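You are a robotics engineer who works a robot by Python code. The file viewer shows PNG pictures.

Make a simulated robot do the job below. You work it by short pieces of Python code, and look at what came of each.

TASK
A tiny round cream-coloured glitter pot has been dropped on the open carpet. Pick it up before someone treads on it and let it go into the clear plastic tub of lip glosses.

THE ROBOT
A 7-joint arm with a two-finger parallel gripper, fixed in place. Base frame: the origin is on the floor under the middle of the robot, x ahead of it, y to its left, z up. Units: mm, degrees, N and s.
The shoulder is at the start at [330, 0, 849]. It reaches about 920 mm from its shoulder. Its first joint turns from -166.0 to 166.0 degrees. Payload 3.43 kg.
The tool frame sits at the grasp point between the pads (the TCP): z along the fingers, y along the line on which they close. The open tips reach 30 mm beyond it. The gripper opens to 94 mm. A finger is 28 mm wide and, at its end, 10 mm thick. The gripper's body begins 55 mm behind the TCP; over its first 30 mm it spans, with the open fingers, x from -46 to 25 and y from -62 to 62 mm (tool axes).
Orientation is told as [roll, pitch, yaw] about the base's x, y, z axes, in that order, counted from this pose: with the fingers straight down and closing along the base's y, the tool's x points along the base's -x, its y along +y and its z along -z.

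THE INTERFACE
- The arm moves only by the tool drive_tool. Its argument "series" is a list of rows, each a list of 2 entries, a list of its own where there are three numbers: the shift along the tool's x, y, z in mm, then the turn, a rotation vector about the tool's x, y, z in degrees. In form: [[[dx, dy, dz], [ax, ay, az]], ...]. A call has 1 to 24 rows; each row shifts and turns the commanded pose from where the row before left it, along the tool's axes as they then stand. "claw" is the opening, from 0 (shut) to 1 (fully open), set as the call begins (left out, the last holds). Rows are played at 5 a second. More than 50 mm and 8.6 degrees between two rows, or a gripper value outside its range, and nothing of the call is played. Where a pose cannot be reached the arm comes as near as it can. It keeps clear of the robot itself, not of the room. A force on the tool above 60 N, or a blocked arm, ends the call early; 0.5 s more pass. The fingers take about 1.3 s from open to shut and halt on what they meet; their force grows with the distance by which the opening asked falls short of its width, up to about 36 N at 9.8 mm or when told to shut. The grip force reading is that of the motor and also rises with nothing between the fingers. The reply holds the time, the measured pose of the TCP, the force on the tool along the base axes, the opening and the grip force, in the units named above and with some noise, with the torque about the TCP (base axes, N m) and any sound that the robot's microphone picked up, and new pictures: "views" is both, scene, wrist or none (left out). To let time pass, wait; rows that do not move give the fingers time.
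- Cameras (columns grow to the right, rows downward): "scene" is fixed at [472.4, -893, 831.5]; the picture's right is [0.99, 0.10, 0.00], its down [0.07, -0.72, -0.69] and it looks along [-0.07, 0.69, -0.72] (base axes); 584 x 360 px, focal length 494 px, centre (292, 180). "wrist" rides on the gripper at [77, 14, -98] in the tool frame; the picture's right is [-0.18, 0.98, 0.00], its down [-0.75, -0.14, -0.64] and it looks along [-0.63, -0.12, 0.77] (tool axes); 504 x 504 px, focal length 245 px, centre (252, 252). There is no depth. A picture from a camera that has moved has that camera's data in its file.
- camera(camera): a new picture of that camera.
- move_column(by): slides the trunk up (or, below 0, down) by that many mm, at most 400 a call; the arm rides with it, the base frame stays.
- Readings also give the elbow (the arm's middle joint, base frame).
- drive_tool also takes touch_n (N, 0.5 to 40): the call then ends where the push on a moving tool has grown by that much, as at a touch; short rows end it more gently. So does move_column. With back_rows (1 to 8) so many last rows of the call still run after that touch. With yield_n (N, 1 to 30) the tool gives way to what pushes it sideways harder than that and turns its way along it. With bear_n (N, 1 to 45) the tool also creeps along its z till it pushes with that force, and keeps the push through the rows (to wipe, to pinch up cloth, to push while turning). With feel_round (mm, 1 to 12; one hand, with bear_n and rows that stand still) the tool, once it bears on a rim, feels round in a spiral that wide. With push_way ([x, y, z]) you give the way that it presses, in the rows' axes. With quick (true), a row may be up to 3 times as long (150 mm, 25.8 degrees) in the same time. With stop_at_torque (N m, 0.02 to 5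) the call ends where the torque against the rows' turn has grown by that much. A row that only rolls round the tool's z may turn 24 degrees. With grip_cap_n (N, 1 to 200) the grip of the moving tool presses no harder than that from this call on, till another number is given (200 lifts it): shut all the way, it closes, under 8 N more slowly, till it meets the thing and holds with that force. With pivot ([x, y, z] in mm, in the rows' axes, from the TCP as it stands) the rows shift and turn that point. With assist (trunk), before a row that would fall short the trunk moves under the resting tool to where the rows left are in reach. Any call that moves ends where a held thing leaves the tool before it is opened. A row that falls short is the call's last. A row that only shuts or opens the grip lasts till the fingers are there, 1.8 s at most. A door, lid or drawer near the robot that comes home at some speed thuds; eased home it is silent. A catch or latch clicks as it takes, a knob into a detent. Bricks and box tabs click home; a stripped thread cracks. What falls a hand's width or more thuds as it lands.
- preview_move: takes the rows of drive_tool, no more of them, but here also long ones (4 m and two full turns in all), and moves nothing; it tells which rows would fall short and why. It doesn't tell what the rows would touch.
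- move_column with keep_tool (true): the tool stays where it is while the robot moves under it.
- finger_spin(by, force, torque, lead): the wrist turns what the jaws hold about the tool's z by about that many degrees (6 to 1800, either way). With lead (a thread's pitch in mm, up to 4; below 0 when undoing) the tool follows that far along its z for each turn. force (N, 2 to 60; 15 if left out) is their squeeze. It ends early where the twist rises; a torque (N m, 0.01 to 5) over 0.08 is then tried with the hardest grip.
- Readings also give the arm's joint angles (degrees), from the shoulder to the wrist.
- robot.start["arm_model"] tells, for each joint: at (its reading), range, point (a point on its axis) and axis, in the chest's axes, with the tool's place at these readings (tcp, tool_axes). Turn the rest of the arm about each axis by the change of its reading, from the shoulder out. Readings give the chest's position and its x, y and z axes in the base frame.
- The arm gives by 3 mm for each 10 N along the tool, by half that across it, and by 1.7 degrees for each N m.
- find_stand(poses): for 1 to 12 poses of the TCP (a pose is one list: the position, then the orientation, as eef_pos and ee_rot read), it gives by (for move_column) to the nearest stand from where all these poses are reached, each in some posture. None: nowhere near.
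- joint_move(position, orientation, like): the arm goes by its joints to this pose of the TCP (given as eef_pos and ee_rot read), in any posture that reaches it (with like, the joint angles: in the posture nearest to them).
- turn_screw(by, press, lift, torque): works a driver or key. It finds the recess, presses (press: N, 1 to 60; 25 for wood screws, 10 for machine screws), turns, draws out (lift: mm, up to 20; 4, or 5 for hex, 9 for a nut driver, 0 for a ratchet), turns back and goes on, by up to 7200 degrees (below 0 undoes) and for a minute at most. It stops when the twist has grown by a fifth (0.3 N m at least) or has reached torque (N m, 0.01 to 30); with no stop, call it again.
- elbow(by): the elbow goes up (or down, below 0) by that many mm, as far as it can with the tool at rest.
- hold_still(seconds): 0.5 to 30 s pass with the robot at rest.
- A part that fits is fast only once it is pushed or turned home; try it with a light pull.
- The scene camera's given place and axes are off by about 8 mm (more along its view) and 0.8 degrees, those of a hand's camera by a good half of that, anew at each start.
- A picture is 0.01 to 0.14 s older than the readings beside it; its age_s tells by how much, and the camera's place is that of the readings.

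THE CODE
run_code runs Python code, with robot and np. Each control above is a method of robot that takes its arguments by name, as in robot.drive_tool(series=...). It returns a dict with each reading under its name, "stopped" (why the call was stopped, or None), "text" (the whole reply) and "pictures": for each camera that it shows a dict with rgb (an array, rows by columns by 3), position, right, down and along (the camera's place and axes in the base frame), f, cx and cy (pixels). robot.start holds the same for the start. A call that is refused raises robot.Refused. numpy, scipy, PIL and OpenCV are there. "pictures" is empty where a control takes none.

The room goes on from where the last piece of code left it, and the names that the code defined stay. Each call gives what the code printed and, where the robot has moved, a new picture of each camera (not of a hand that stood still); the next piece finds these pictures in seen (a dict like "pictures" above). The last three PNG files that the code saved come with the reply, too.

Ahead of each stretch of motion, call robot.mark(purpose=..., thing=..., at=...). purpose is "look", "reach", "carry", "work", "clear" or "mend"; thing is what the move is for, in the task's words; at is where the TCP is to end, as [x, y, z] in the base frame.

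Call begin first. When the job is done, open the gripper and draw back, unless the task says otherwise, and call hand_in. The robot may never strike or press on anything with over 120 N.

Request:
begin()

```text
The code runs in /workdir/runs/start0.
time_s: 0.0
eef_pos: [118.2, -358.7, 375.8]
ee_rot: [0.0, 0.0, 0.1]
wrist_force: [-0.4, -0.8, -1.0]
moment: [-0.01, 0.01, -0.01]
grip_width: 94.2
gripper_force: 0.0
joint angles: [97.8, 9.5, 15.8, 103.5, -2.8, -112.7, -114.5]
elbow: [307.3, -93.3, 491.5]
trunk travel left (down, up): [-44.0, 566.0]
chest position: [330.8, -1.0, 848.3]
chest axes: [[1.0, 0.0002, -0.0001], [-0.0002, 1.0, 0.0], [0.0001, 0.0, 1.0]]
at 0 s; pictures: scene, wrist
```

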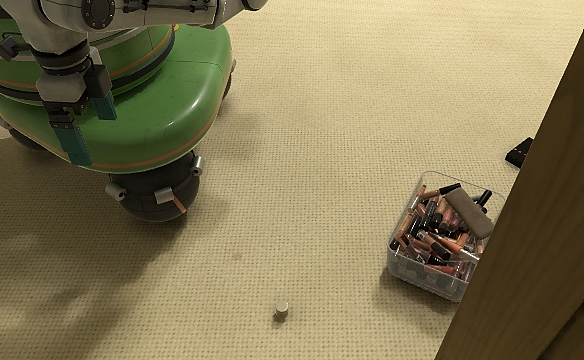

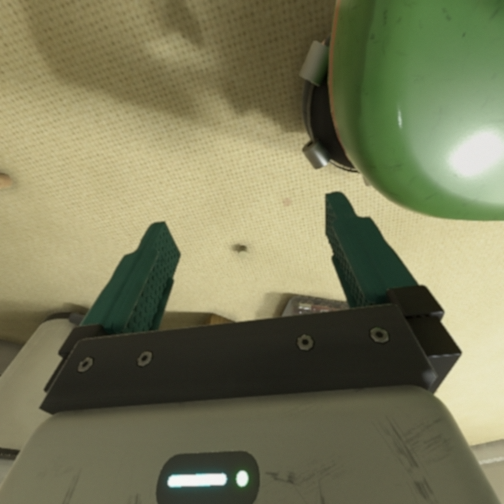

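```python
from PIL import Image
import json
s=robot.start
print({k:v for k,v in s.items() if k not in('pictures',)})
P=s['pictures']
for k,p in P.items():
    print(k,{a:b for a,b in p.items() if a!='rgb'})
def ray(p,u,v):
    d=np.array(p['along'])+np.array(p['right'])*(u-p['cx'])/p['f']+np.array(p['down'])*(v-p['cy'])/p['f']
    return np.array(p['position'],float),d/np.linalg.norm(d)
def hit(p,u,v,z=0):
    o,d=ray(p,u,v); return o+d*(z-o[2])/d[2]
def proj(p,X):
    r=np.array(X,float)-np.array(p['position']); z=r@np.array(p['along'])
    return np.array([p['cx']+p['f']*(r@np.array(p['right']))/z,p['cy']+p['f']*(r@np.array(p['down']))/z])
def crop(p,box,k,name):
    im=Image.fromarray(np.asarray(p['rgb']).astype(np.uint8)).crop(box)
    im.resize((im.width*k,im.height*k),Image.BICUBIC).save(name)
crop(P['scene'],(256,285,306,335),16,'a.png')
crop(P['scene'],(370,150,530,320),6,'b.png')
crop(P['wrist'],(200,190,360,330),6,'c.png')
```

```text
{'stopped': None, 'text': 'time_s: 0.0\neef_pos: [118.2, -358.7, 375.8]\nee_rot: [0.0, 0.0, 0.1]\nwrist_force: [-0.4, -0.8, -1.0]\nmoment: [-0.01, 0.01, -0.01]\ngrip_width: 94.2\ngripper_force: 0.0\njoint angles: [97.8, 9.5, 15.8, 103.5, -2.8, -112.7, -114.5]\nelbow: [307.3, -93.3, 491.5]\ntrunk travel left (down, up): [-44.0, 566.0]\nchest position: [330.8, -1.0, 848.3]\nchest axes: [[1.0, 0.0002, -0.0001], [-0.0002, 1.0, 0.0], [0.0001, 0.0, 1.0]]', 'time_s': 0.0, 'eef_pos': [118.2, -358.7, 375.8], 'ee_rot': [0.0, 0.0, 0.1], 'wrist_force': [-0.4, -0.8, -1.0], 'moment': [-0.01, 0.01, -0.01], 'grip_width': 94.2, 'gripper_force': 0.0, 'joint angles': [97.8, 9.5, 15.8, 103.5, -2.8, -112.7, -114.5], 'elbow': [307.3, -93.3, 491.5], 'trunk travel left (down, up)': [-44.0, 566.0], 'chest position': [330.8, -1.0, 848.3], 'chest axes': [[1.0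, 0.0002, -0.0001], [-0.0002, 1.0, 0.0], [0.0001, 0.0, 1.0]], 'arm_model': {'at': [97.79, 9.53, 15.84, 103.53, -2.81, -112.69, -114.51], 'range': [[-164.0, 164.0], [-66.0, 124.0], [-147.0, 147.0], [2.0, 147.0], [-164.0, 164.0], [-115.0, 115.0], [-172.0, 172.0]], 'point': [[0.0, 0.0, 100.2], [0.0, 0.0, 0.2], [-2.5, -18.2, -109.5], [-23.3, -94.7, -359.7], [-67.9, -197.0, -353.6], [-212.3, -358.0, -267.3], [-212.3, -358.0, -337.3]], 'axis': [[0.0001, 0.0, -1.0], [-0.9908, 0.1355, -0.0001], [-0.0224, -0.1642, -0.9862], [-0.9167, 0.3971, -0.0453], [-0.3827, -0.8395, 0.3857], [-0.9099, 0.4148, 0.0], [0.0, 0.0, -1.0]], 'slides': [False, False, False, False, False, False, False], 'tcp': [-212.4, -358.1, -472.3], 'tool_axes': [[-1.0, 0.0, 0.0], [0.0, 1.0, 0.0], [0.0, 0.0, -1.0]]}}
scene {'position': array([ 472.4, -893. ,  831.5]), 'right': array([0.9948, 0.1018, 0.    ]), 'down': array([ 0.0734, -0.7175, -0.6927]), 'along': array([-0.0705,  0.6891, -0.7213]), 'f': 494.5, 'cx': 292.0, 'cy': 180.0, 'age_s': 0.105}
wrist {'position': array([  41.2, -343.4,  473.8]), 'right': array([ 0.1838,  0.9829, -0.0011]), 'down': array([ 0.7537, -0.1403,  0.642 ]), 'along': array([ 0.631 , -0.1189, -0.7667]), 'f': 244.7, 'cx': 252.0, 'cy': 252.0, 'age_s': 0.044}
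at 0 s; pictures: a.png, b.png, c.png
```

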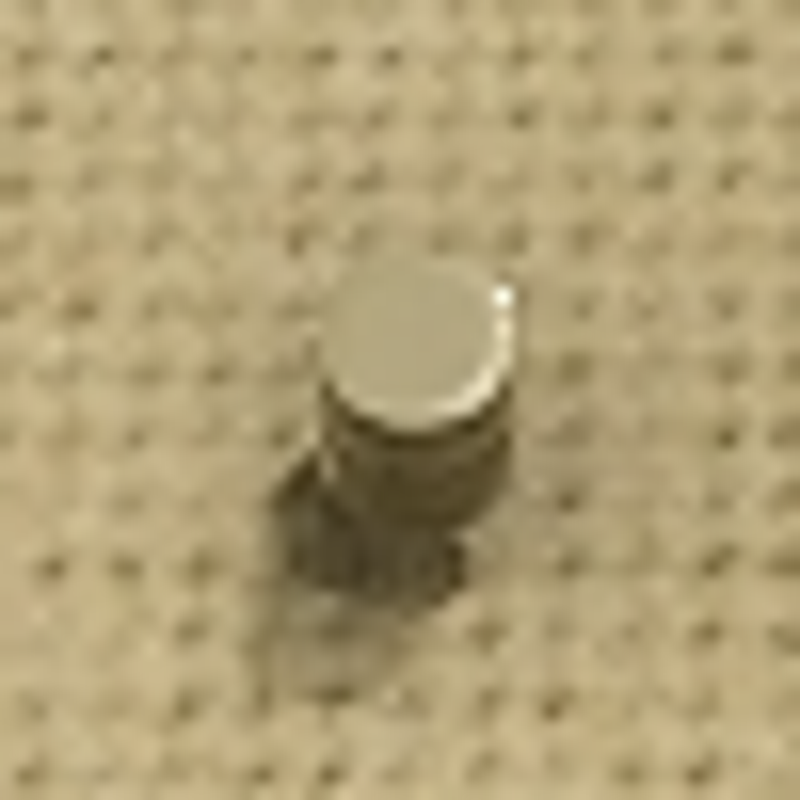

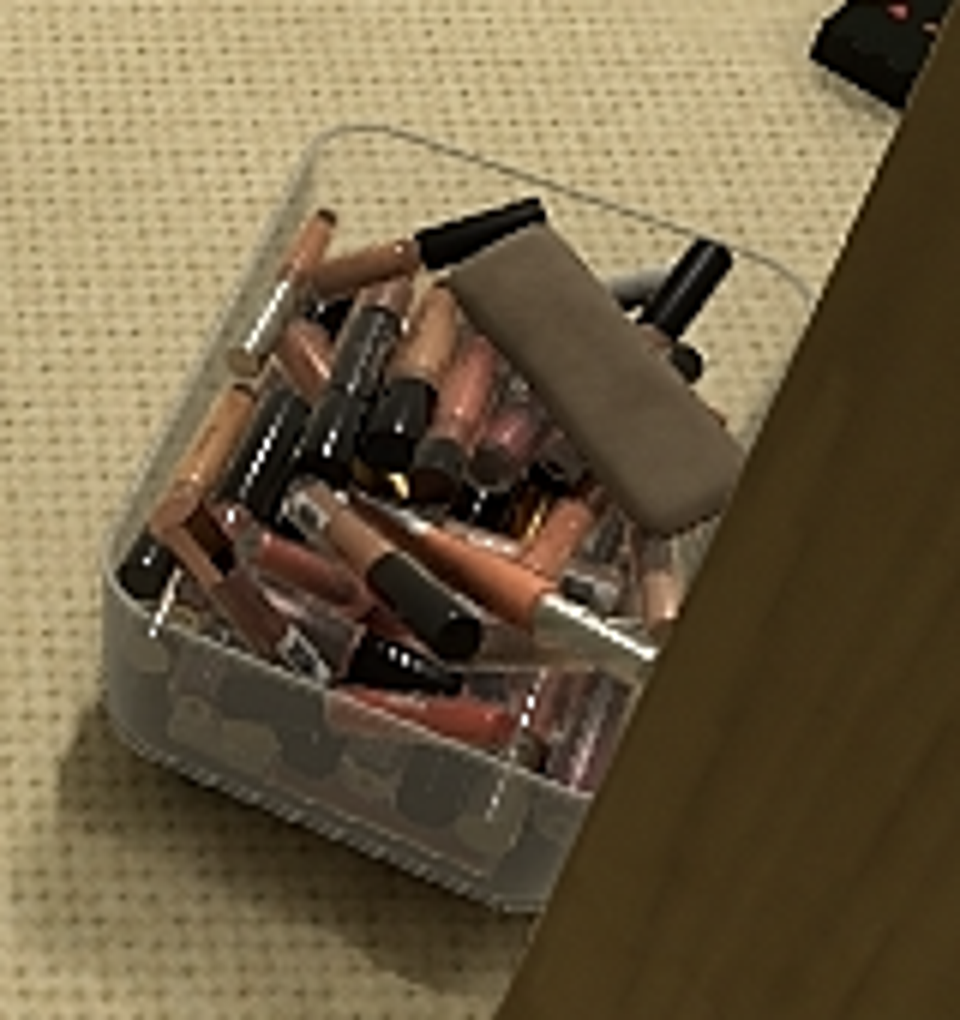

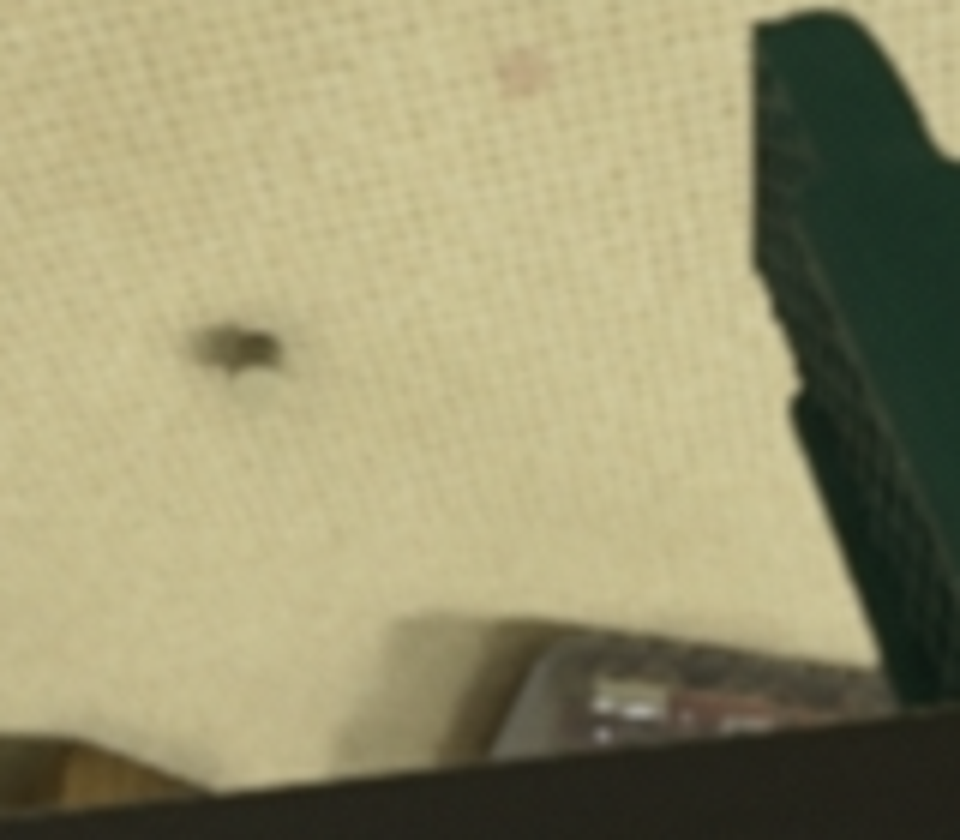

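```python
sc=P['scene'];wr=P['wrist']
for z in (0,10,20,25,30):
    print(z,hit(sc,282.06,306.25,z), np.linalg.norm(hit(sc,276,306.25,z)-hit(sc,288.2,306.25,z)), 'front',hit(sc,282,311.7,z))
print('bottom front',hit(sc,282,318.4,0))
print('wrist',hit(wr,243,248,10), 'stain',hit(wr,287,202,0),hit(sc,237,257,0))
def c(u,v): return 370+u/6,150+v/6
for n,uv in dict(fl=(105,570),bl=(335,125),br=(800,280),fr=(590,795)).items():
    print(n,[hit(sc,*c(*uv),z).round() for z in (60,80,100,120)])
for uv in ((112,730),(510,912)):
    print(hit(sc,*c(*uv),0))
print('wrist tub',hit(wr,200+560/6,190+640/6,0),hit(wr,200+870/6,190+668/6,0))
print('wood',hit(wr,200+70/6,190+740/6,0),hit(wr,200+215/6,190+795/6,0),hit(wr,165,312,0))
Image.fromarray(sc['rgb']).resize((1752,1080),Image.BICUBIC).save('a.png')
Image.fromarray(wr['rgb']).resize((1260,1260),Image.BICUBIC).save('b.png')
```

```text
0 [ 405.96815315 -426.52239526    0.        ] 22.8404037490574 front [ 407.15988176 -437.72462949    0.        ]
10 [ 406.76709298 -432.13246868   10.        ] 22.565714587914204 front [ 407.94448932 -443.19997971   10.        ]
20 [ 407.56603281 -437.7425421    20.        ] 22.291025426770954 front [ 408.72909687 -448.67532993   20.        ]
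25 [ 407.96550273 -440.54757881   25.        ] 22.153680846199332 front [ 409.12140065 -451.41300504   25.        ]
30 [ 408.36497264 -443.35261552   30.        ] 22.016336265627764 front [ 409.51370443 -454.15068014   30.        ]
bottom front [ 408.73251761 -451.22627171    0.        ]
wrist [ 406.38920538 -434.56451676   10.        ] stain [ 306.73003738 -316.83341292    0.        ] [ 302.20573501 -325.35059768    0.        ]
fl [array([ 597., -309.,   60.]), array([ 594., -325.,   80.]), array([ 591., -340.,  100.]), array([ 587., -355.,  120.])]
bl [array([687., -98.,  60.]), array([ 682., -119.,   80.]), array([ 676., -139.,  100.]), array([ 671., -160.,  120.])]
br [array([ 842., -159.,   60.]), array([ 833., -178.,   80.]), array([ 823., -197.,  100.]), array([ 814., -216.,  120.])]
fr [array([ 740., -379.,   60.]), array([ 733., -392.,   80.]), array([ 726., -405.,  100.]), array([ 719., -419.,  120.])]
[ 607.02555851 -329.34688095    0.        ]
[ 729.17621473 -384.48254978    0.        ]
wrist tub [ 624.33596884 -327.70917238    0.        ] [ 674.83383535 -175.20534843    0.        ]
wood [ 658.9653146  -590.68447757    0.        ] [ 722.17715238 -526.07299618    0.        ] [ 6.25157828e+02 -7.34614454e+02 -5.68434189e-14]
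at 0 s; pictures: a.png, b.png
```

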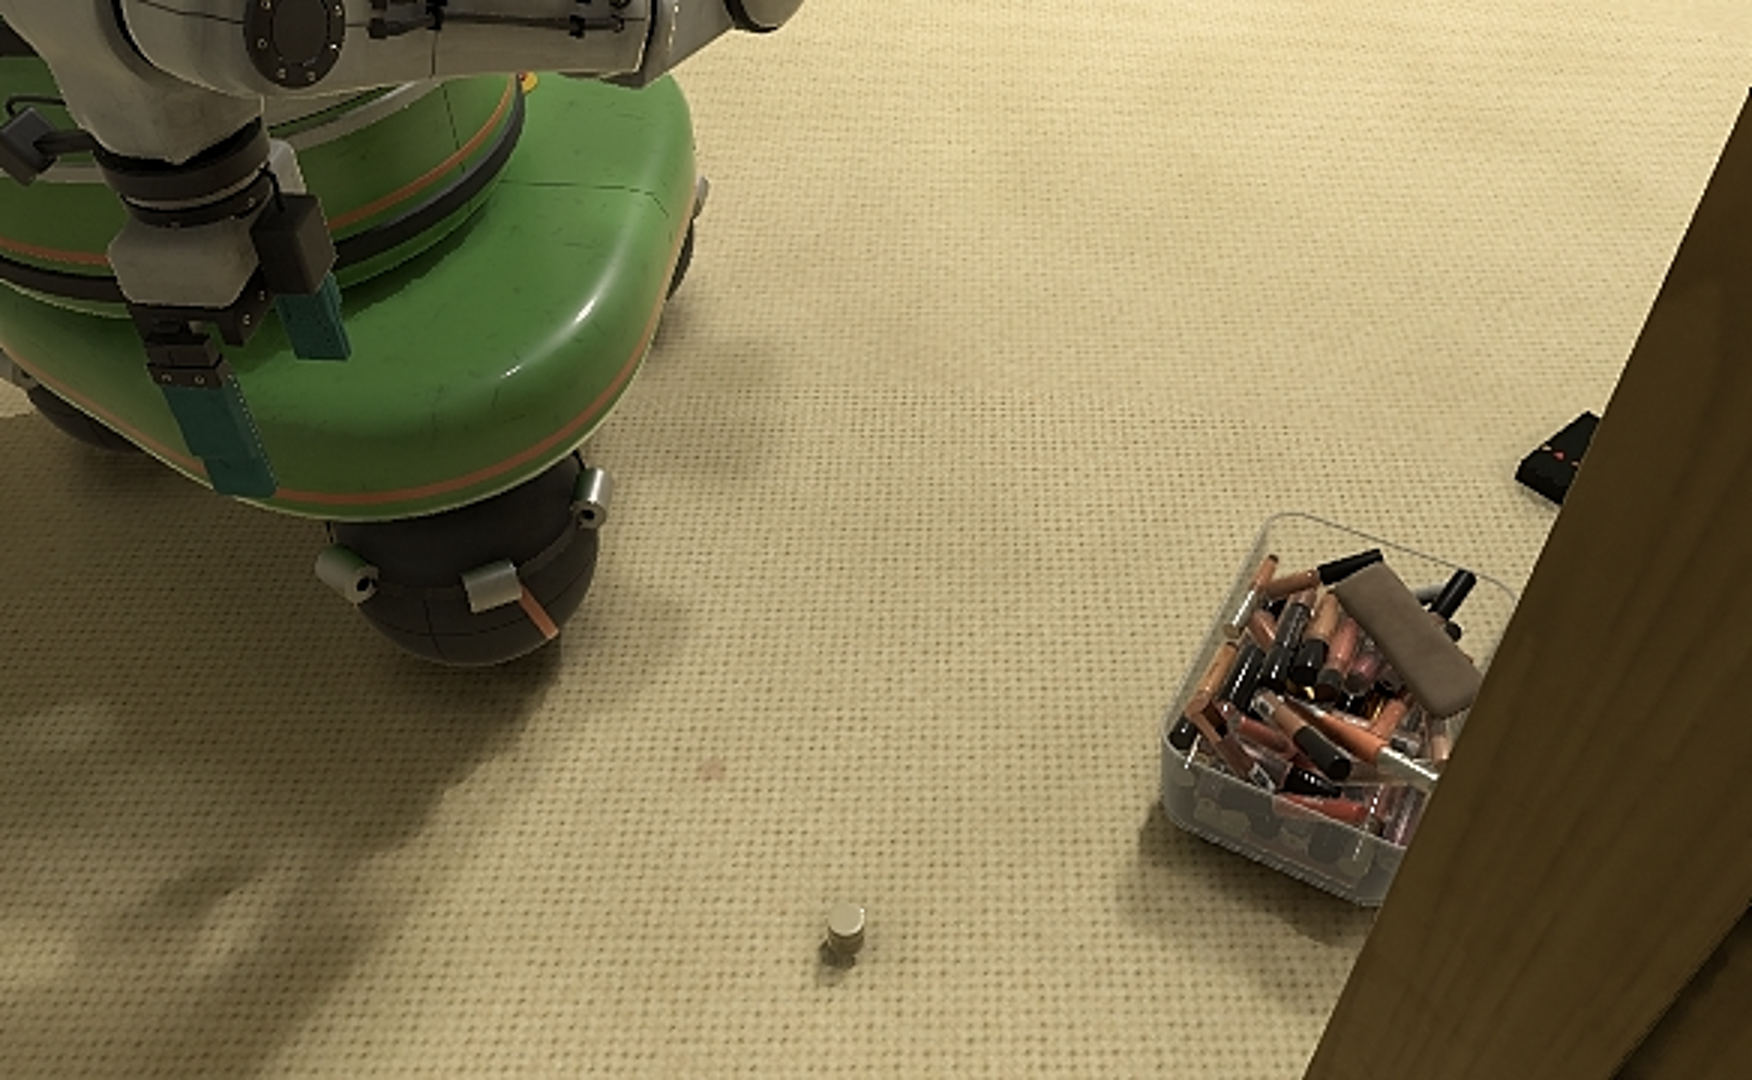

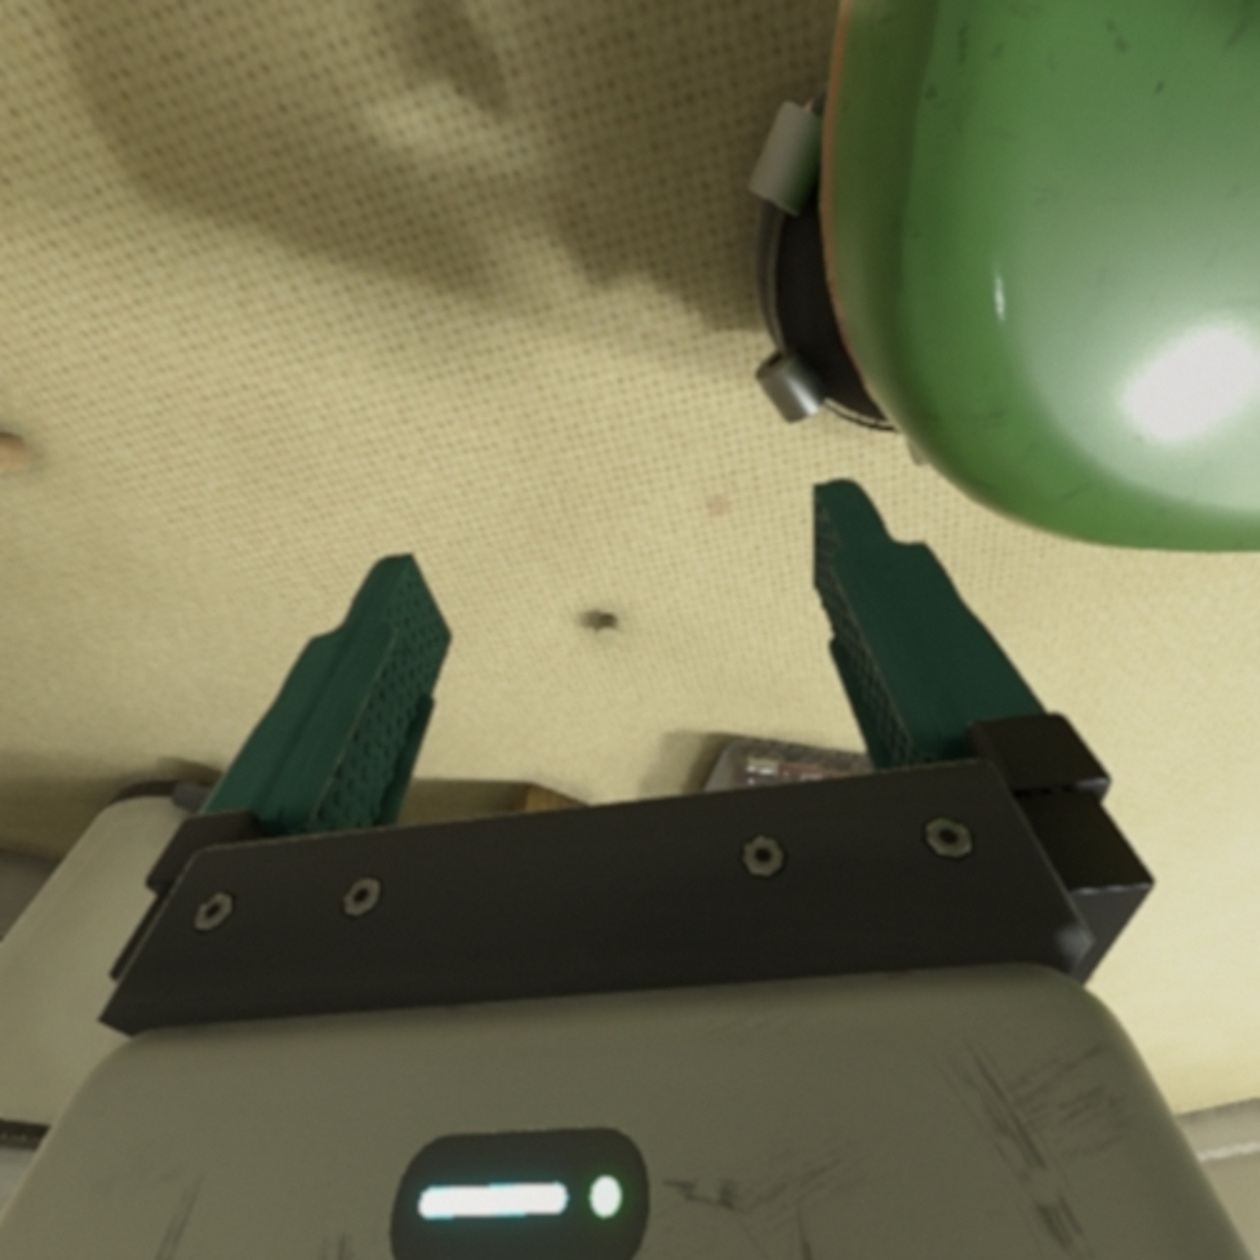

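```python
from scipy.spatial.transform import Rotation as Rot, Slerp
R0=np.diag([-1.,1,-1])
def RM(rpy): return Rot.from_euler('xyz',rpy,degrees=True).as_matrix()@R0
for t in (0,5,10,15,20,25,30):
    R=RM([0,-t,-80]); tip=np.array([408,-438,3+14*np.sin(np.radians(t))]); p=tip-30*R[:,2]
    r=robot.find_stand(poses=[[*p.tolist(),0,-t,-80],[690,-270,125,0,0,-30]])
    print(t,p.round(),r['text'])
```

```text
0 [ 408. -438.   33.] by: None
5 [ 408. -435.   34.] by: None
10 [ 407. -433.   35.] by: None
15 [ 407. -430.   36.] by: None
20 [ 406. -428.   36.] by: None
25 [ 406. -426.   36.] by: None
30 [ 405. -423.   36.] by: None
at 0 s; pictures: scene, wrist
```

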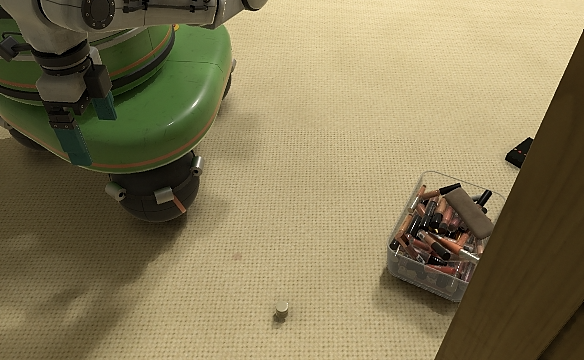

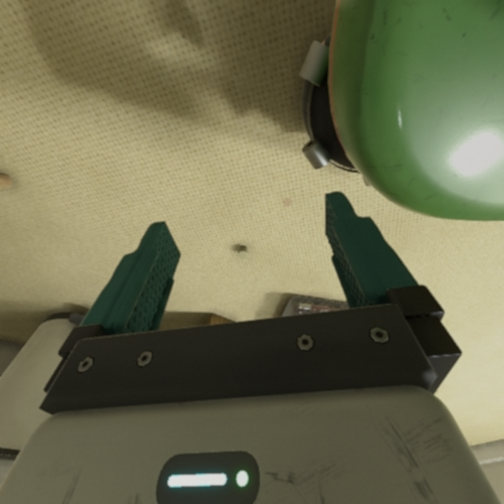

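```python
cur=dict(p=np.array(s['eef_pos']),R=RM(s['ee_rot']))
def rowto(p0,Ra,p1,Rb):
    return [(Ra.T@(np.array(p1)-p0)).tolist(),Rot.from_matrix(Ra.T@Rb).as_rotvec(degrees=True).tolist()]
print(robot.find_stand(poses=[[690,-270,125,0,0,-30]])['text'])
for t in (0,10,15,20,25,30):
    R=RM([0,-t,-80]); tip=np.array([408,-438,3+14*np.sin(np.radians(t))]); p=tip-30*R[:,2]
    print(t,robot.find_stand(poses=[[*p.tolist(),0,-t,-80]])['text'])
    print(robot.preview_move(series=[rowto(cur['p'],cur['R'],p,R)])['text'])
```

```text
by: None
0 by: None
would fall short: row 1 (row 1: the arm is stretched; short by 63.0 mm and 11.0 degrees; no clear posture reaches the last pose from here; with assist the robot looks for a place from which the rows are in reach)
10 by: None
would fall short: row 1 (row 1: the arm is stretched; short by 32.0 mm and 6.0 degrees; no clear posture reaches the last pose from here; with assist the robot looks for a place from which the rows are in reach)
15 by: None
would fall short: row 1 (row 1: the arm is stretched; short by 21.0 mm and 4.0 degrees; no clear posture reaches the last pose from here; with assist the robot looks for a place from which the rows are in reach)
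20 by: None
would fall short: row 1 (row 1: the arm is stretched; short by 17.0 mm and 3.0 degrees; no clear posture reaches the last pose from here; with assist the robot looks for a place from which the rows are in reach)
25 by: None
would fall short: row 1 (row 1: the arm is stretched; short by 14.0 mm and 3.0 degrees; no clear posture reaches the last pose from here; with assist the robot looks for a place from which the rows are in reach)
30 by: None
would fall short: row 1 (row 1: the arm is stretched; short by 17.0 mm and 3.0 degrees; no clear posture reaches the last pose from here; with assist the robot looks for a place from which the rows are in reach)
at 0 s; pictures: scene, wrist
```

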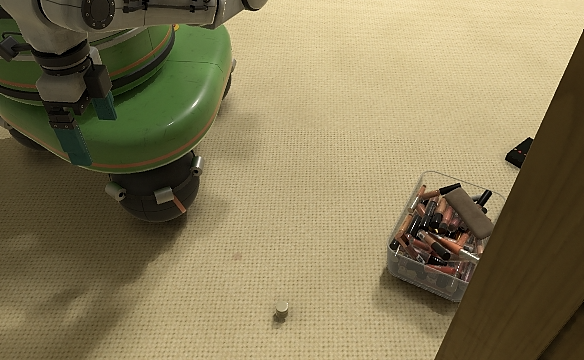

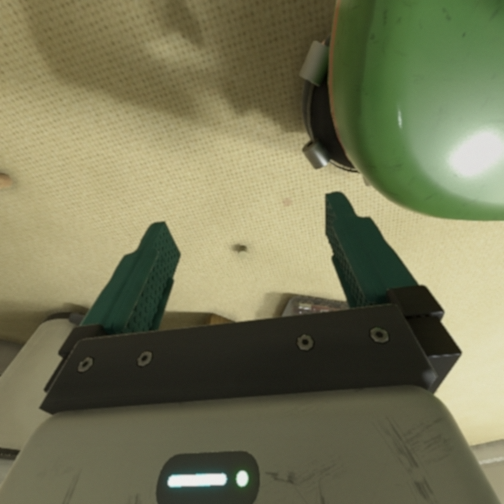

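```python
from scipy.optimize import least_squares
am=s['arm_model']; q0=np.array(am['at']); PT=np.array(am['point']); AX=np.array(am['axis']); RG=np.array(am['range'])
def fk(q,ch):
    R=np.eye(3); t=np.zeros(3); pts=[]
    for i in range(7):
        pts.append(R@PT[i]+t+ch)
        Ri=Rot.from_rotvec(AX[i]/np.linalg.norm(AX[i])*np.radians(q[i]-q0[i])).as_matrix()
        t=R@(PT[i]-Ri@PT[i])+t; R=R@Ri
    return R@np.array(am['tcp'])+t+ch, R@np.array(am['tool_axes']).T, np.array(pts)
def ik(p,R,ch,qs):
    def f(q):
        a,B,_=fk(q,ch); return np.r_[a-p,5*Rot.from_matrix(B.T@R).as_rotvec(degrees=True),0.002*(q-qs)]
    r=least_squares(f,np.clip(qs,RG[:,0]+.1,RG[:,1]-.1),bounds=(RG[:,0],RG[:,1])); return r.x,np.linalg.norm(r.fun[:6])
ch0=np.array(s['chest position'])
for e in (2,10,20,30,40,50):
    q=q0.copy(); q[3]=e; pts=fk(q,ch0)[2]; print(e,np.linalg.norm(pts[5]-pts[1]))
for t in (0,5,10,15,20,25):
    R=RM([0,-t,-80]); tip=np.array([408,-438,3+14*np.sin(np.radians(t))]); p=tip-30*R[:,2]
    q,e=ik(p,R,ch0-[0,0,44],np.array([80,20,0,40,0,-30,0.])); print(t,q.round(),round(e,1))
print(robot.find_stand(poses=[[*s['eef_pos'],*s['ee_rot']]])['text'])
for ps in ([690,-270,125,0,0,-30],[690,-270,125,0,-15,-35],[690,-270,160,0,0,-30],[400,-410,110,0,-15,-80],[400,-410,70,0,-15,-80]):
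    print(ps,robot.find_stand(poses=[ps])['text'],robot.preview_move(series=[rowto(cur['p'],cur['R'],ps[:3],RM(ps[3:]))])['text'])
```

```text
2 704.1239241682854
10 706.5507410551439
20 704.801489015107
30 697.7528750161135
40 685.4605311566147
50 668.0216763169278
0 [  88.   41. -120.   23.   90.  -34.   29.] 2.1
5 [ 73.  28.  -8.  17.   4. -40.  11.] 0.0
10 [ 72.  20.  -2.  32.  -2. -42.  11.] 0.0
15 [ 71.  15.  -2.  38.  -4. -39.  13.] 0.0
20 [ 71.  11.  -2.  42.  -6. -34.  15.] 0.0
25 [ 71.   9.  -2.  44.  -9. -28.  19.] 0.0
by: 0.0
[690, -270, 125, 0, 0, -30] by: None every row is in reach
[690, -270, 125, 0, -15, -35] by: 0.0 every row is in reach
[690, -270, 160, 0, 0, -30] by: 0.0 every row is in reach
[400, -410, 110, 0, -15, -80] by: 0.0 every row is in reach
[400, -410, 70, 0, -15, -80] by: None every row is in reach
at 0 s; pictures: scene, wrist
```

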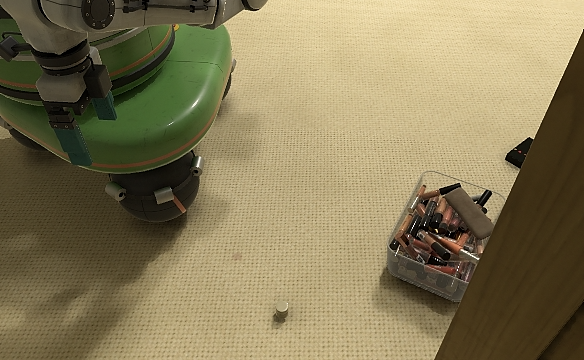

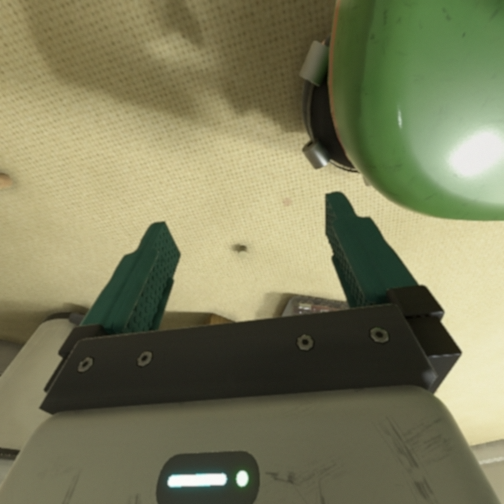

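```python
def upd(r):
    cur['p']=np.array(r['eef_pos']);cur['R']=RM(r['ee_rot']);cur['r']=r;print(r['text'])
TILT=15;Rg=RM([0,-TILT,-80]); tip=np.array([408,-437,3+14*np.sin(np.radians(TILT))]); pg=tip-30*Rg[:,2]; pre=pg-60*Rg[:,2]
robot.mark(purpose='reach',thing='glitter pot',at=pre.tolist())
upd(robot.move_column(by=-44))
def path(ctrl,Rb,n,rot_end=1.0):
    from math import comb
    C=np.array([cur['p']]+[np.array(c,float) for c in ctrl]);m=len(C)-1
    tt=np.linspace(0,1,400);B=sum(comb(m,i)*(tt**i*(1-tt)**(m-i))[:,None]*C[i] for i in range(m+1))
    L=np.r_[0,np.cumsum(np.linalg.norm(np.diff(B,axis=0),axis=1))]
    u=np.linspace(0,1,n+1); e=0.3*u+0.7*(3*u**2-2*u**3)
    pts=np.array([np.interp(e*L[-1],L,B[:,k]) for k in range(3)]).T
    Rs=Slerp([0,1],Rot.from_matrix([cur['R'],Rb]))(np.clip(e/rot_end,0,1)).as_matrix()
    rows=[rowto(pts[i],Rs[i],pts[i+1],Rs[i+1]) for i in range(n)]
    print('max step',max(np.linalg.norm(r[0]) for r in rows),max(np.linalg.norm(r[1]) for r in rows))
    return rows,pts,Rs
rows,pts,Rs=path([[260,-420,320],pre-130*Rg[:,2],pre],Rg,15)
print(pts.round())
print(robot.preview_move(series=rows+[[[0,0,30],[0,0,0]],[[0,0,35],[0,0,0]]])['text'])
```

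```text
time_s: 1.2
eef_pos: [117.9, -358.1, 332.9]
ee_rot: [0.0, 0.0, 0.1]
wrist_force: [-0.7, 0.3, 0.2]
moment: [0.0, 0.01, -0.03]
grip_width: 94.2
gripper_force: 0.1
joint angles: [97.5, 9.6, 16.2, 103.5, -2.9, -112.7, -114.6]
elbow: [307.3, -97.9, 450.3]
trunk travel left (down, up): [0.0, 610.0]
chest position: [329.6, 0.6, 804.9]
chest axes: [[1.0, 0.0, -0.0001], [0.0, 1.0, 0.0], [0.0001, 0.0, 1.0]]
max step 36.83822644070753 7.304910710300631
[[ 118. -358.  333.]
 [ 129. -363.  332.]
 [ 146. -369.  329.]
 [ 168. -376.  325.]
 [ 195. -383.  317.]
 [ 225. -389.  306.]
 [ 256. -393.  292.]
 [ 288. -396.  273.]
 [ 317. -397.  251.]
 [ 344. -398.  226.]
 [ 366. -399.  199.]
 [ 382. -401.  172.]
 [ 394. -404.  146.]
 [ 400. -407.  123.]
 [ 403. -411.  105.]
 [ 404. -414.   94.]]
every row is in reach
at 1 s; pictures: scene, wrist
```

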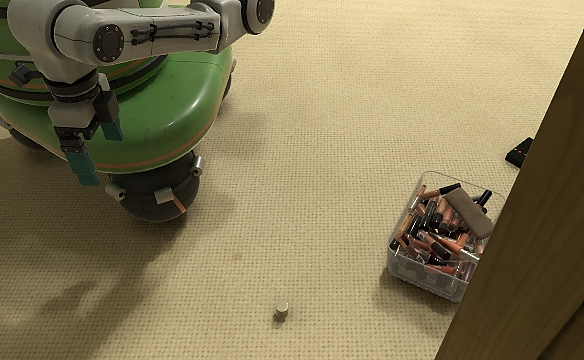

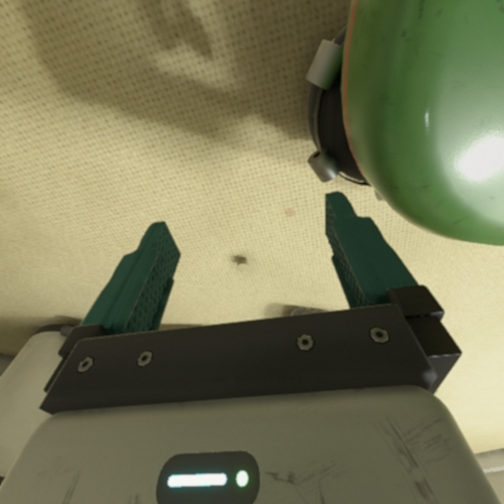

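```python
W1=seen['wrist']
robot.mark(purpose='reach',thing='glitter pot',at=pre.tolist())
r=robot.drive_tool(series=rows,claw=0.5,views='both');upd(r)
W2=r['pictures']['wrist'];S2=r['pictures']['scene']
crop(W2,(150,100,350,300),5,'a.png');crop(S2,(220,220,340,340),8,'b.png')
print(proj(W2,[408,-438,25]))
```

```text
time_s: 4.6
eef_pos: [403.1, -415.2, 92.1]
ee_rot: [-0.1, -14.8, -80.1]
wrist_force: [0.5, 0.0, 0.6]
moment: [0.0, 0.02, -0.01]
grip_width: 47.3
gripper_force: 0.0
joint angles: [67.4, 4.5, 2.6, 64.7, -3.6, -54.5, 11.8]
elbow: [355.0, -64.4, 439.3]
joints allow a turn about the tool's z of: [160.0, -180.0]
trunk travel left (down, up): [0.0, 610.0]
chest position: [329.7, 0.6, 804.8]
chest axes: [[1.0, 0.0001, -0.0001], [-0.0001, 1.0, 0.0], [0.0001, 0.0, 1.0]]
[254.54668657 195.4751836 ]
at 5 s; pictures: scene, wrist, a.png, b.png
```

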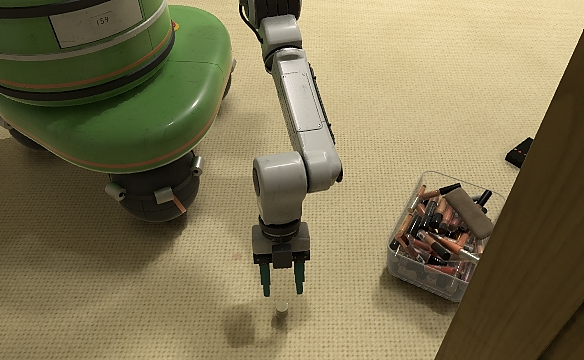

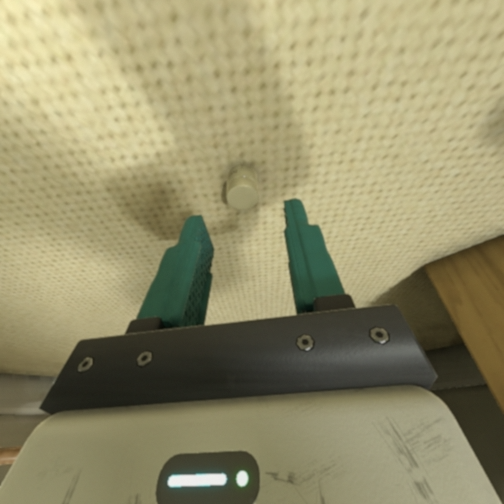

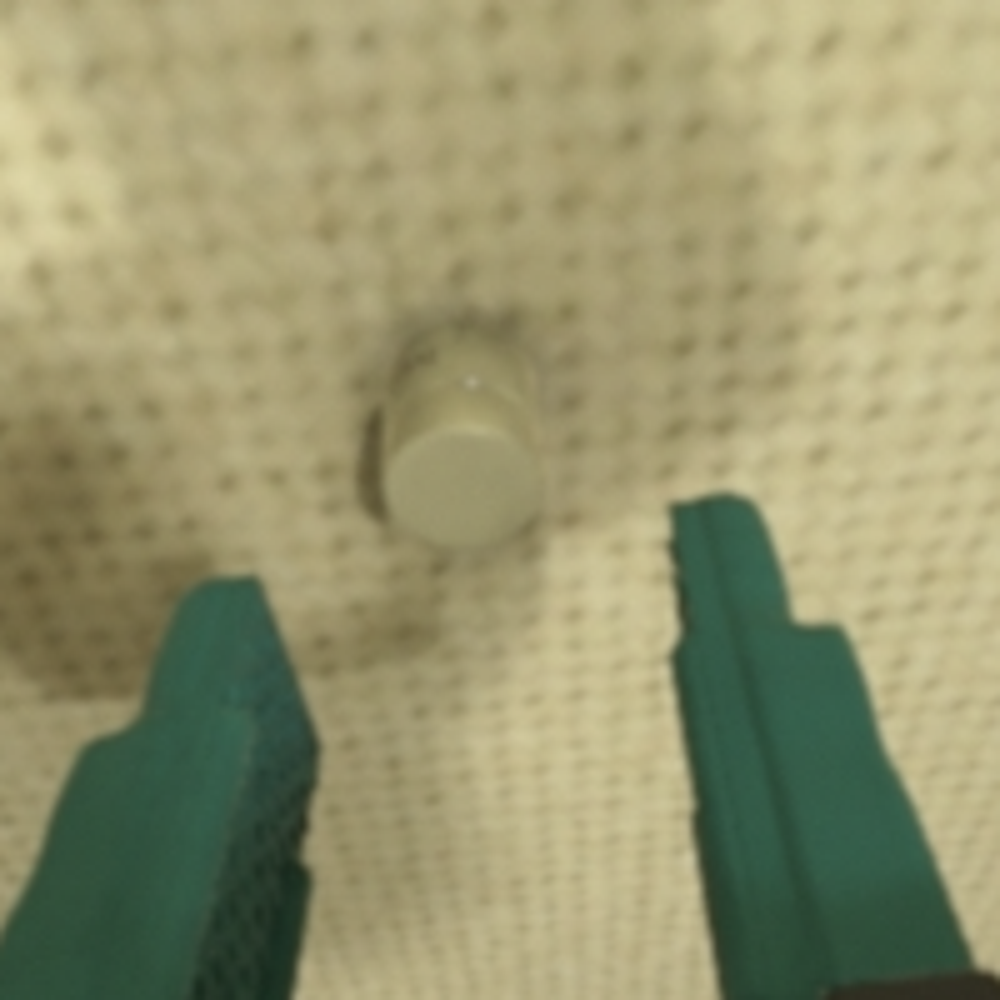

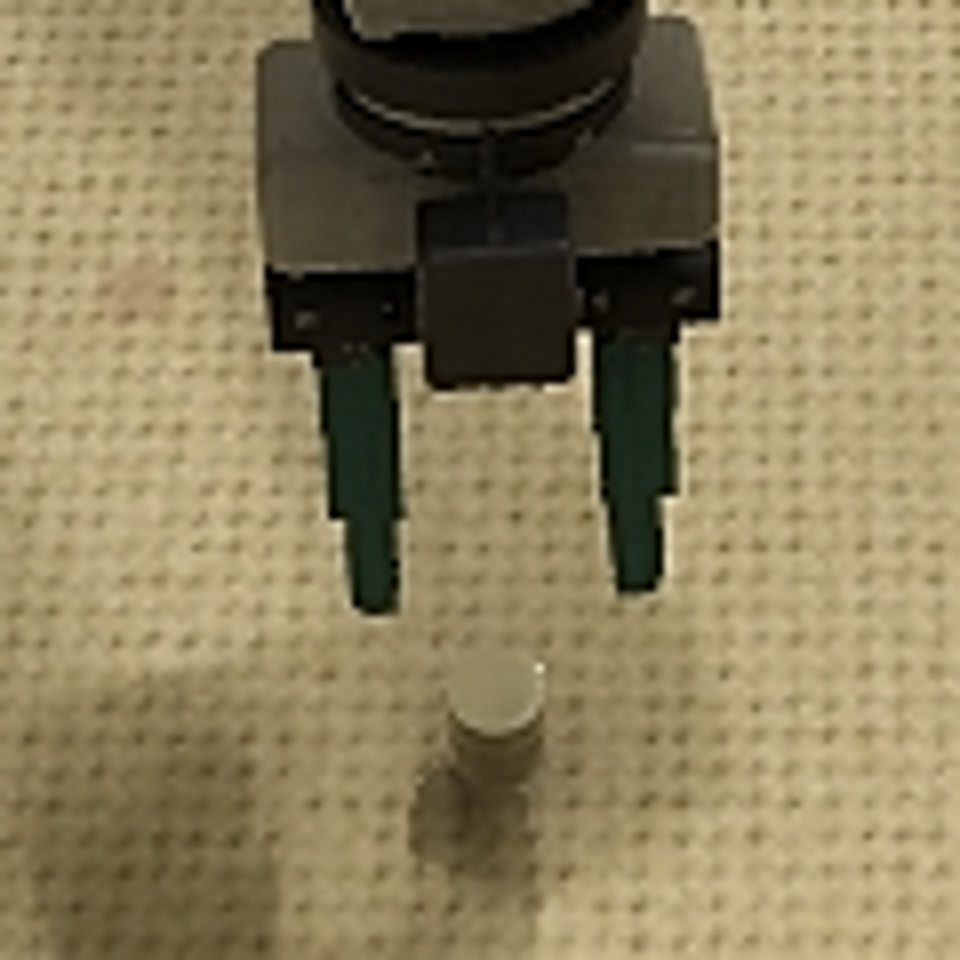

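```python
T=lambda v: cur['p']+cur['R']@np.array(v,float)
for v,obs in (((14,-23.65,30),(201.6,215.4)),((14,23.65,30),(284.4,201)),((-14,-23.65,30),(213.8,249)),((14,-47.1,30),(164.8,221.6)),((14,47.1,30),(326,193.6)),((-14,-47.1,30),(180.8,254.4))):
    print(proj(W2,T(v)).round(1),obs)
for v,obs in (((-14,-23.65,30),(220+398/8,220+612/8)),((-14,23.65,30),(220+618/8,220+594/8))):
    print(proj(S2,T(v)).round(1),obs)
for z in (20,25,30):
    print(z,hit(W2,242.2,198,z).round(1),np.linalg.norm(hit(W2,227,198,z)-hit(W2,257.4,198,z)),hit(W2,242.5,186.3,z).round(1))
print('base near',hit(W2,243,166.5,0))
def tri(rs):
    A=sum(np.eye(3)-np.outer(d,d) for o,d in rs);b=sum((np.eye(3)-np.outer(d,d))@o for o,d in rs)
    X=np.linalg.solve(A,b);return X,[np.linalg.norm(np.cross(X-o,d)) for o,d in rs]
print(tri([ray(W2,242.2,198),ray(S2,282.06,306.4)]))
print('wood',hit(W2,425,266,0),hit(W2,503,240,0))
```

```text
[207.9 205.4] (201.6, 215.4)
[288.3 191.7] (284.4, 201)
[220.6 242.3] (213.8, 249)
[170.4 211.8] (164.8, 221.6)
[330.6 184.5] (326, 193.6)
[186.9 247.4] (180.8, 254.4)
[267.9 292.7] (269.75, 296.5)
[294.7 291.1] (297.25, 294.25)
20 [ 398.5 -444.6   20. ] 23.932652606379516 [ 399.2 -433.1   20. ]
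25 [ 398.6 -440.1   25. ] 23.114721895293428 [ 399.3 -428.9   25. ]
30 [ 398.7 -435.5   30. ] 22.29679118420733 [ 399.3 -424.8   30. ]
base near [ 400.17084163 -430.13123838    0.        ]
(array([ 403.25057212, -440.42061441,   24.12462573]), [np.float64(4.6712250464614575), np.float64(4.67122504646147)])
wood [ 641.81395434 -596.65954029    0.        ] [ 7.05207435e+02 -5.43431048e+02  2.84217094e-14]
at 5 s; pictures: none, as the robot has not moved
```

```python
def corr(p,x,R):
    q=dict(p); D=Rot.from_rotvec(R@x[3:6],degrees=True).as_matrix()
    q['position']=np.array(p['position'])+R@x[:3]
    for k in('right','down','along'): q[k]=D@np.array(p[k])
    return q
ow=(((1,-23.65),(201.6,215.4)),((1,23.65),(284.4,201)),((-1,-23.65),(213.8,249)),((1,-47.1),(164.8,221.6)),((1,47.1),(326,193.6)),((-1,-47.1),(180.8,254.4)))
Rs0=RM(s['ee_rot'])
def res(x):
    w=corr(W2,x[:6],cur['R']);w0=corr(wr,x[:6],Rs0);c=corr(S2,x[6:12],np.eye(3));X=x[12:15];hw,tl,rad=x[15:18];st=np.r_[x[18:20],0]
    o=[x[:3]/3,x[3:6]/.35,x[6:9]/6,x[9:12]/.6,[(hw-13.5)/1,(tl-29.5)/1]]
    for (a,y),ob in ow:o.append((proj(w,T((a*hw,y,tl)))-ob)/1)
    for y,ob in((-23.65,(269.75,296.5)),(23.65,(297.25,294.25))):o.append((proj(c,T((-hw,y,tl)))-ob)/.7)
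    o.append((proj(w,X)-(242.2,198))/1);o.append((proj(c,X)-(282.06,306.4))/.5)
    n=np.array([0.13,-0.99,0])
    o.append([(proj(c,X+rad*n)[1]-311.9)/.4,(proj(c,X*[1,1,0]+rad*n)[1]-318.4)/.7,(proj(w,X+[0,rad,0])[1]-186)/.7,(proj(w,X*[1,1,0]+[0,rad,0])[1]-166.5)/1.5,(rad-11.1)/.4])
    o.append((proj(c,st)-(237.3,256.5))/1);o.append((proj(w0,st)-(287,202.2))/1)
    return np.concatenate(o)
f=least_squares(res,np.r_[np.zeros(12),403,-438,24,14,30,11,304,-320]);xc=f.x;print(xc.round(1),f.cost)
```

```text
[ 9.000e-01  3.500e+00  4.300e+00 -1.000e-01  4.000e-01  1.000e-01
 -1.700e+00  1.600e+00  1.000e+00  2.000e-01  4.000e-01 -2.000e-01
  4.023e+02 -4.340e+02  2.470e+01  1.310e+01  2.980e+01  1.090e+01
  2.979e+02 -3.143e+02] 7.077347445440136
at 5 s; pictures: none, as the robot has not moved
```

```python
np.set_printoptions(suppress=True)
pg=np.array([402.6,-436,7.5])-30*Rg[:,2]
robot.mark(purpose='reach',thing='glitter pot',at=pg.tolist())
rows,pts,Rs=path([pg-35*Rg[:,2],pg],Rg,6)
r=robot.drive_tool(series=rows,touch_n=6,views='both');upd(r)
W3=r['pictures']['wrist'];S3=r['pictures']['scene']
crop(W3,(150,140,350,340),5,'a.png');crop(S3,(220,230,340,350),8,'b.png')
print(pg,proj(corr(W3,xc[:6],cur['R']),xc[12:15]))
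```

```text
max step 12.516828087772906 0.05577260258371274
time_s: 7.3
eef_pos: [400.2, -426.9, 37.9]
ee_rot: [-0.1, -14.9, -80.0]
wrist_force: [0.0, -0.2, 0.4]
moment: [0.01, 0.02, 0.0]
grip_width: 47.3
gripper_force: 0.0
joint angles: [72.4, 13.7, -2.7, 40.9, -3.4, -39.9, 12.7]
elbow: [366.7, -117.8, 454.3]
joints allow a turn about the tool's z of: [170.0, -190.0]
trunk travel left (down, up): [0.0, 610.0]
chest position: [329.7, 0.6, 804.6]
chest axes: [[1.0, 0.0, -0.0001], [0.0, 1.0, 0.0001], [0.0001, -0.0001, 1.0]]
[ 401.25169633 -428.35338993   36.47777479] [245.65178387 243.40238767]
at 7 s; pictures: scene, wrist, a.png, b.png
```

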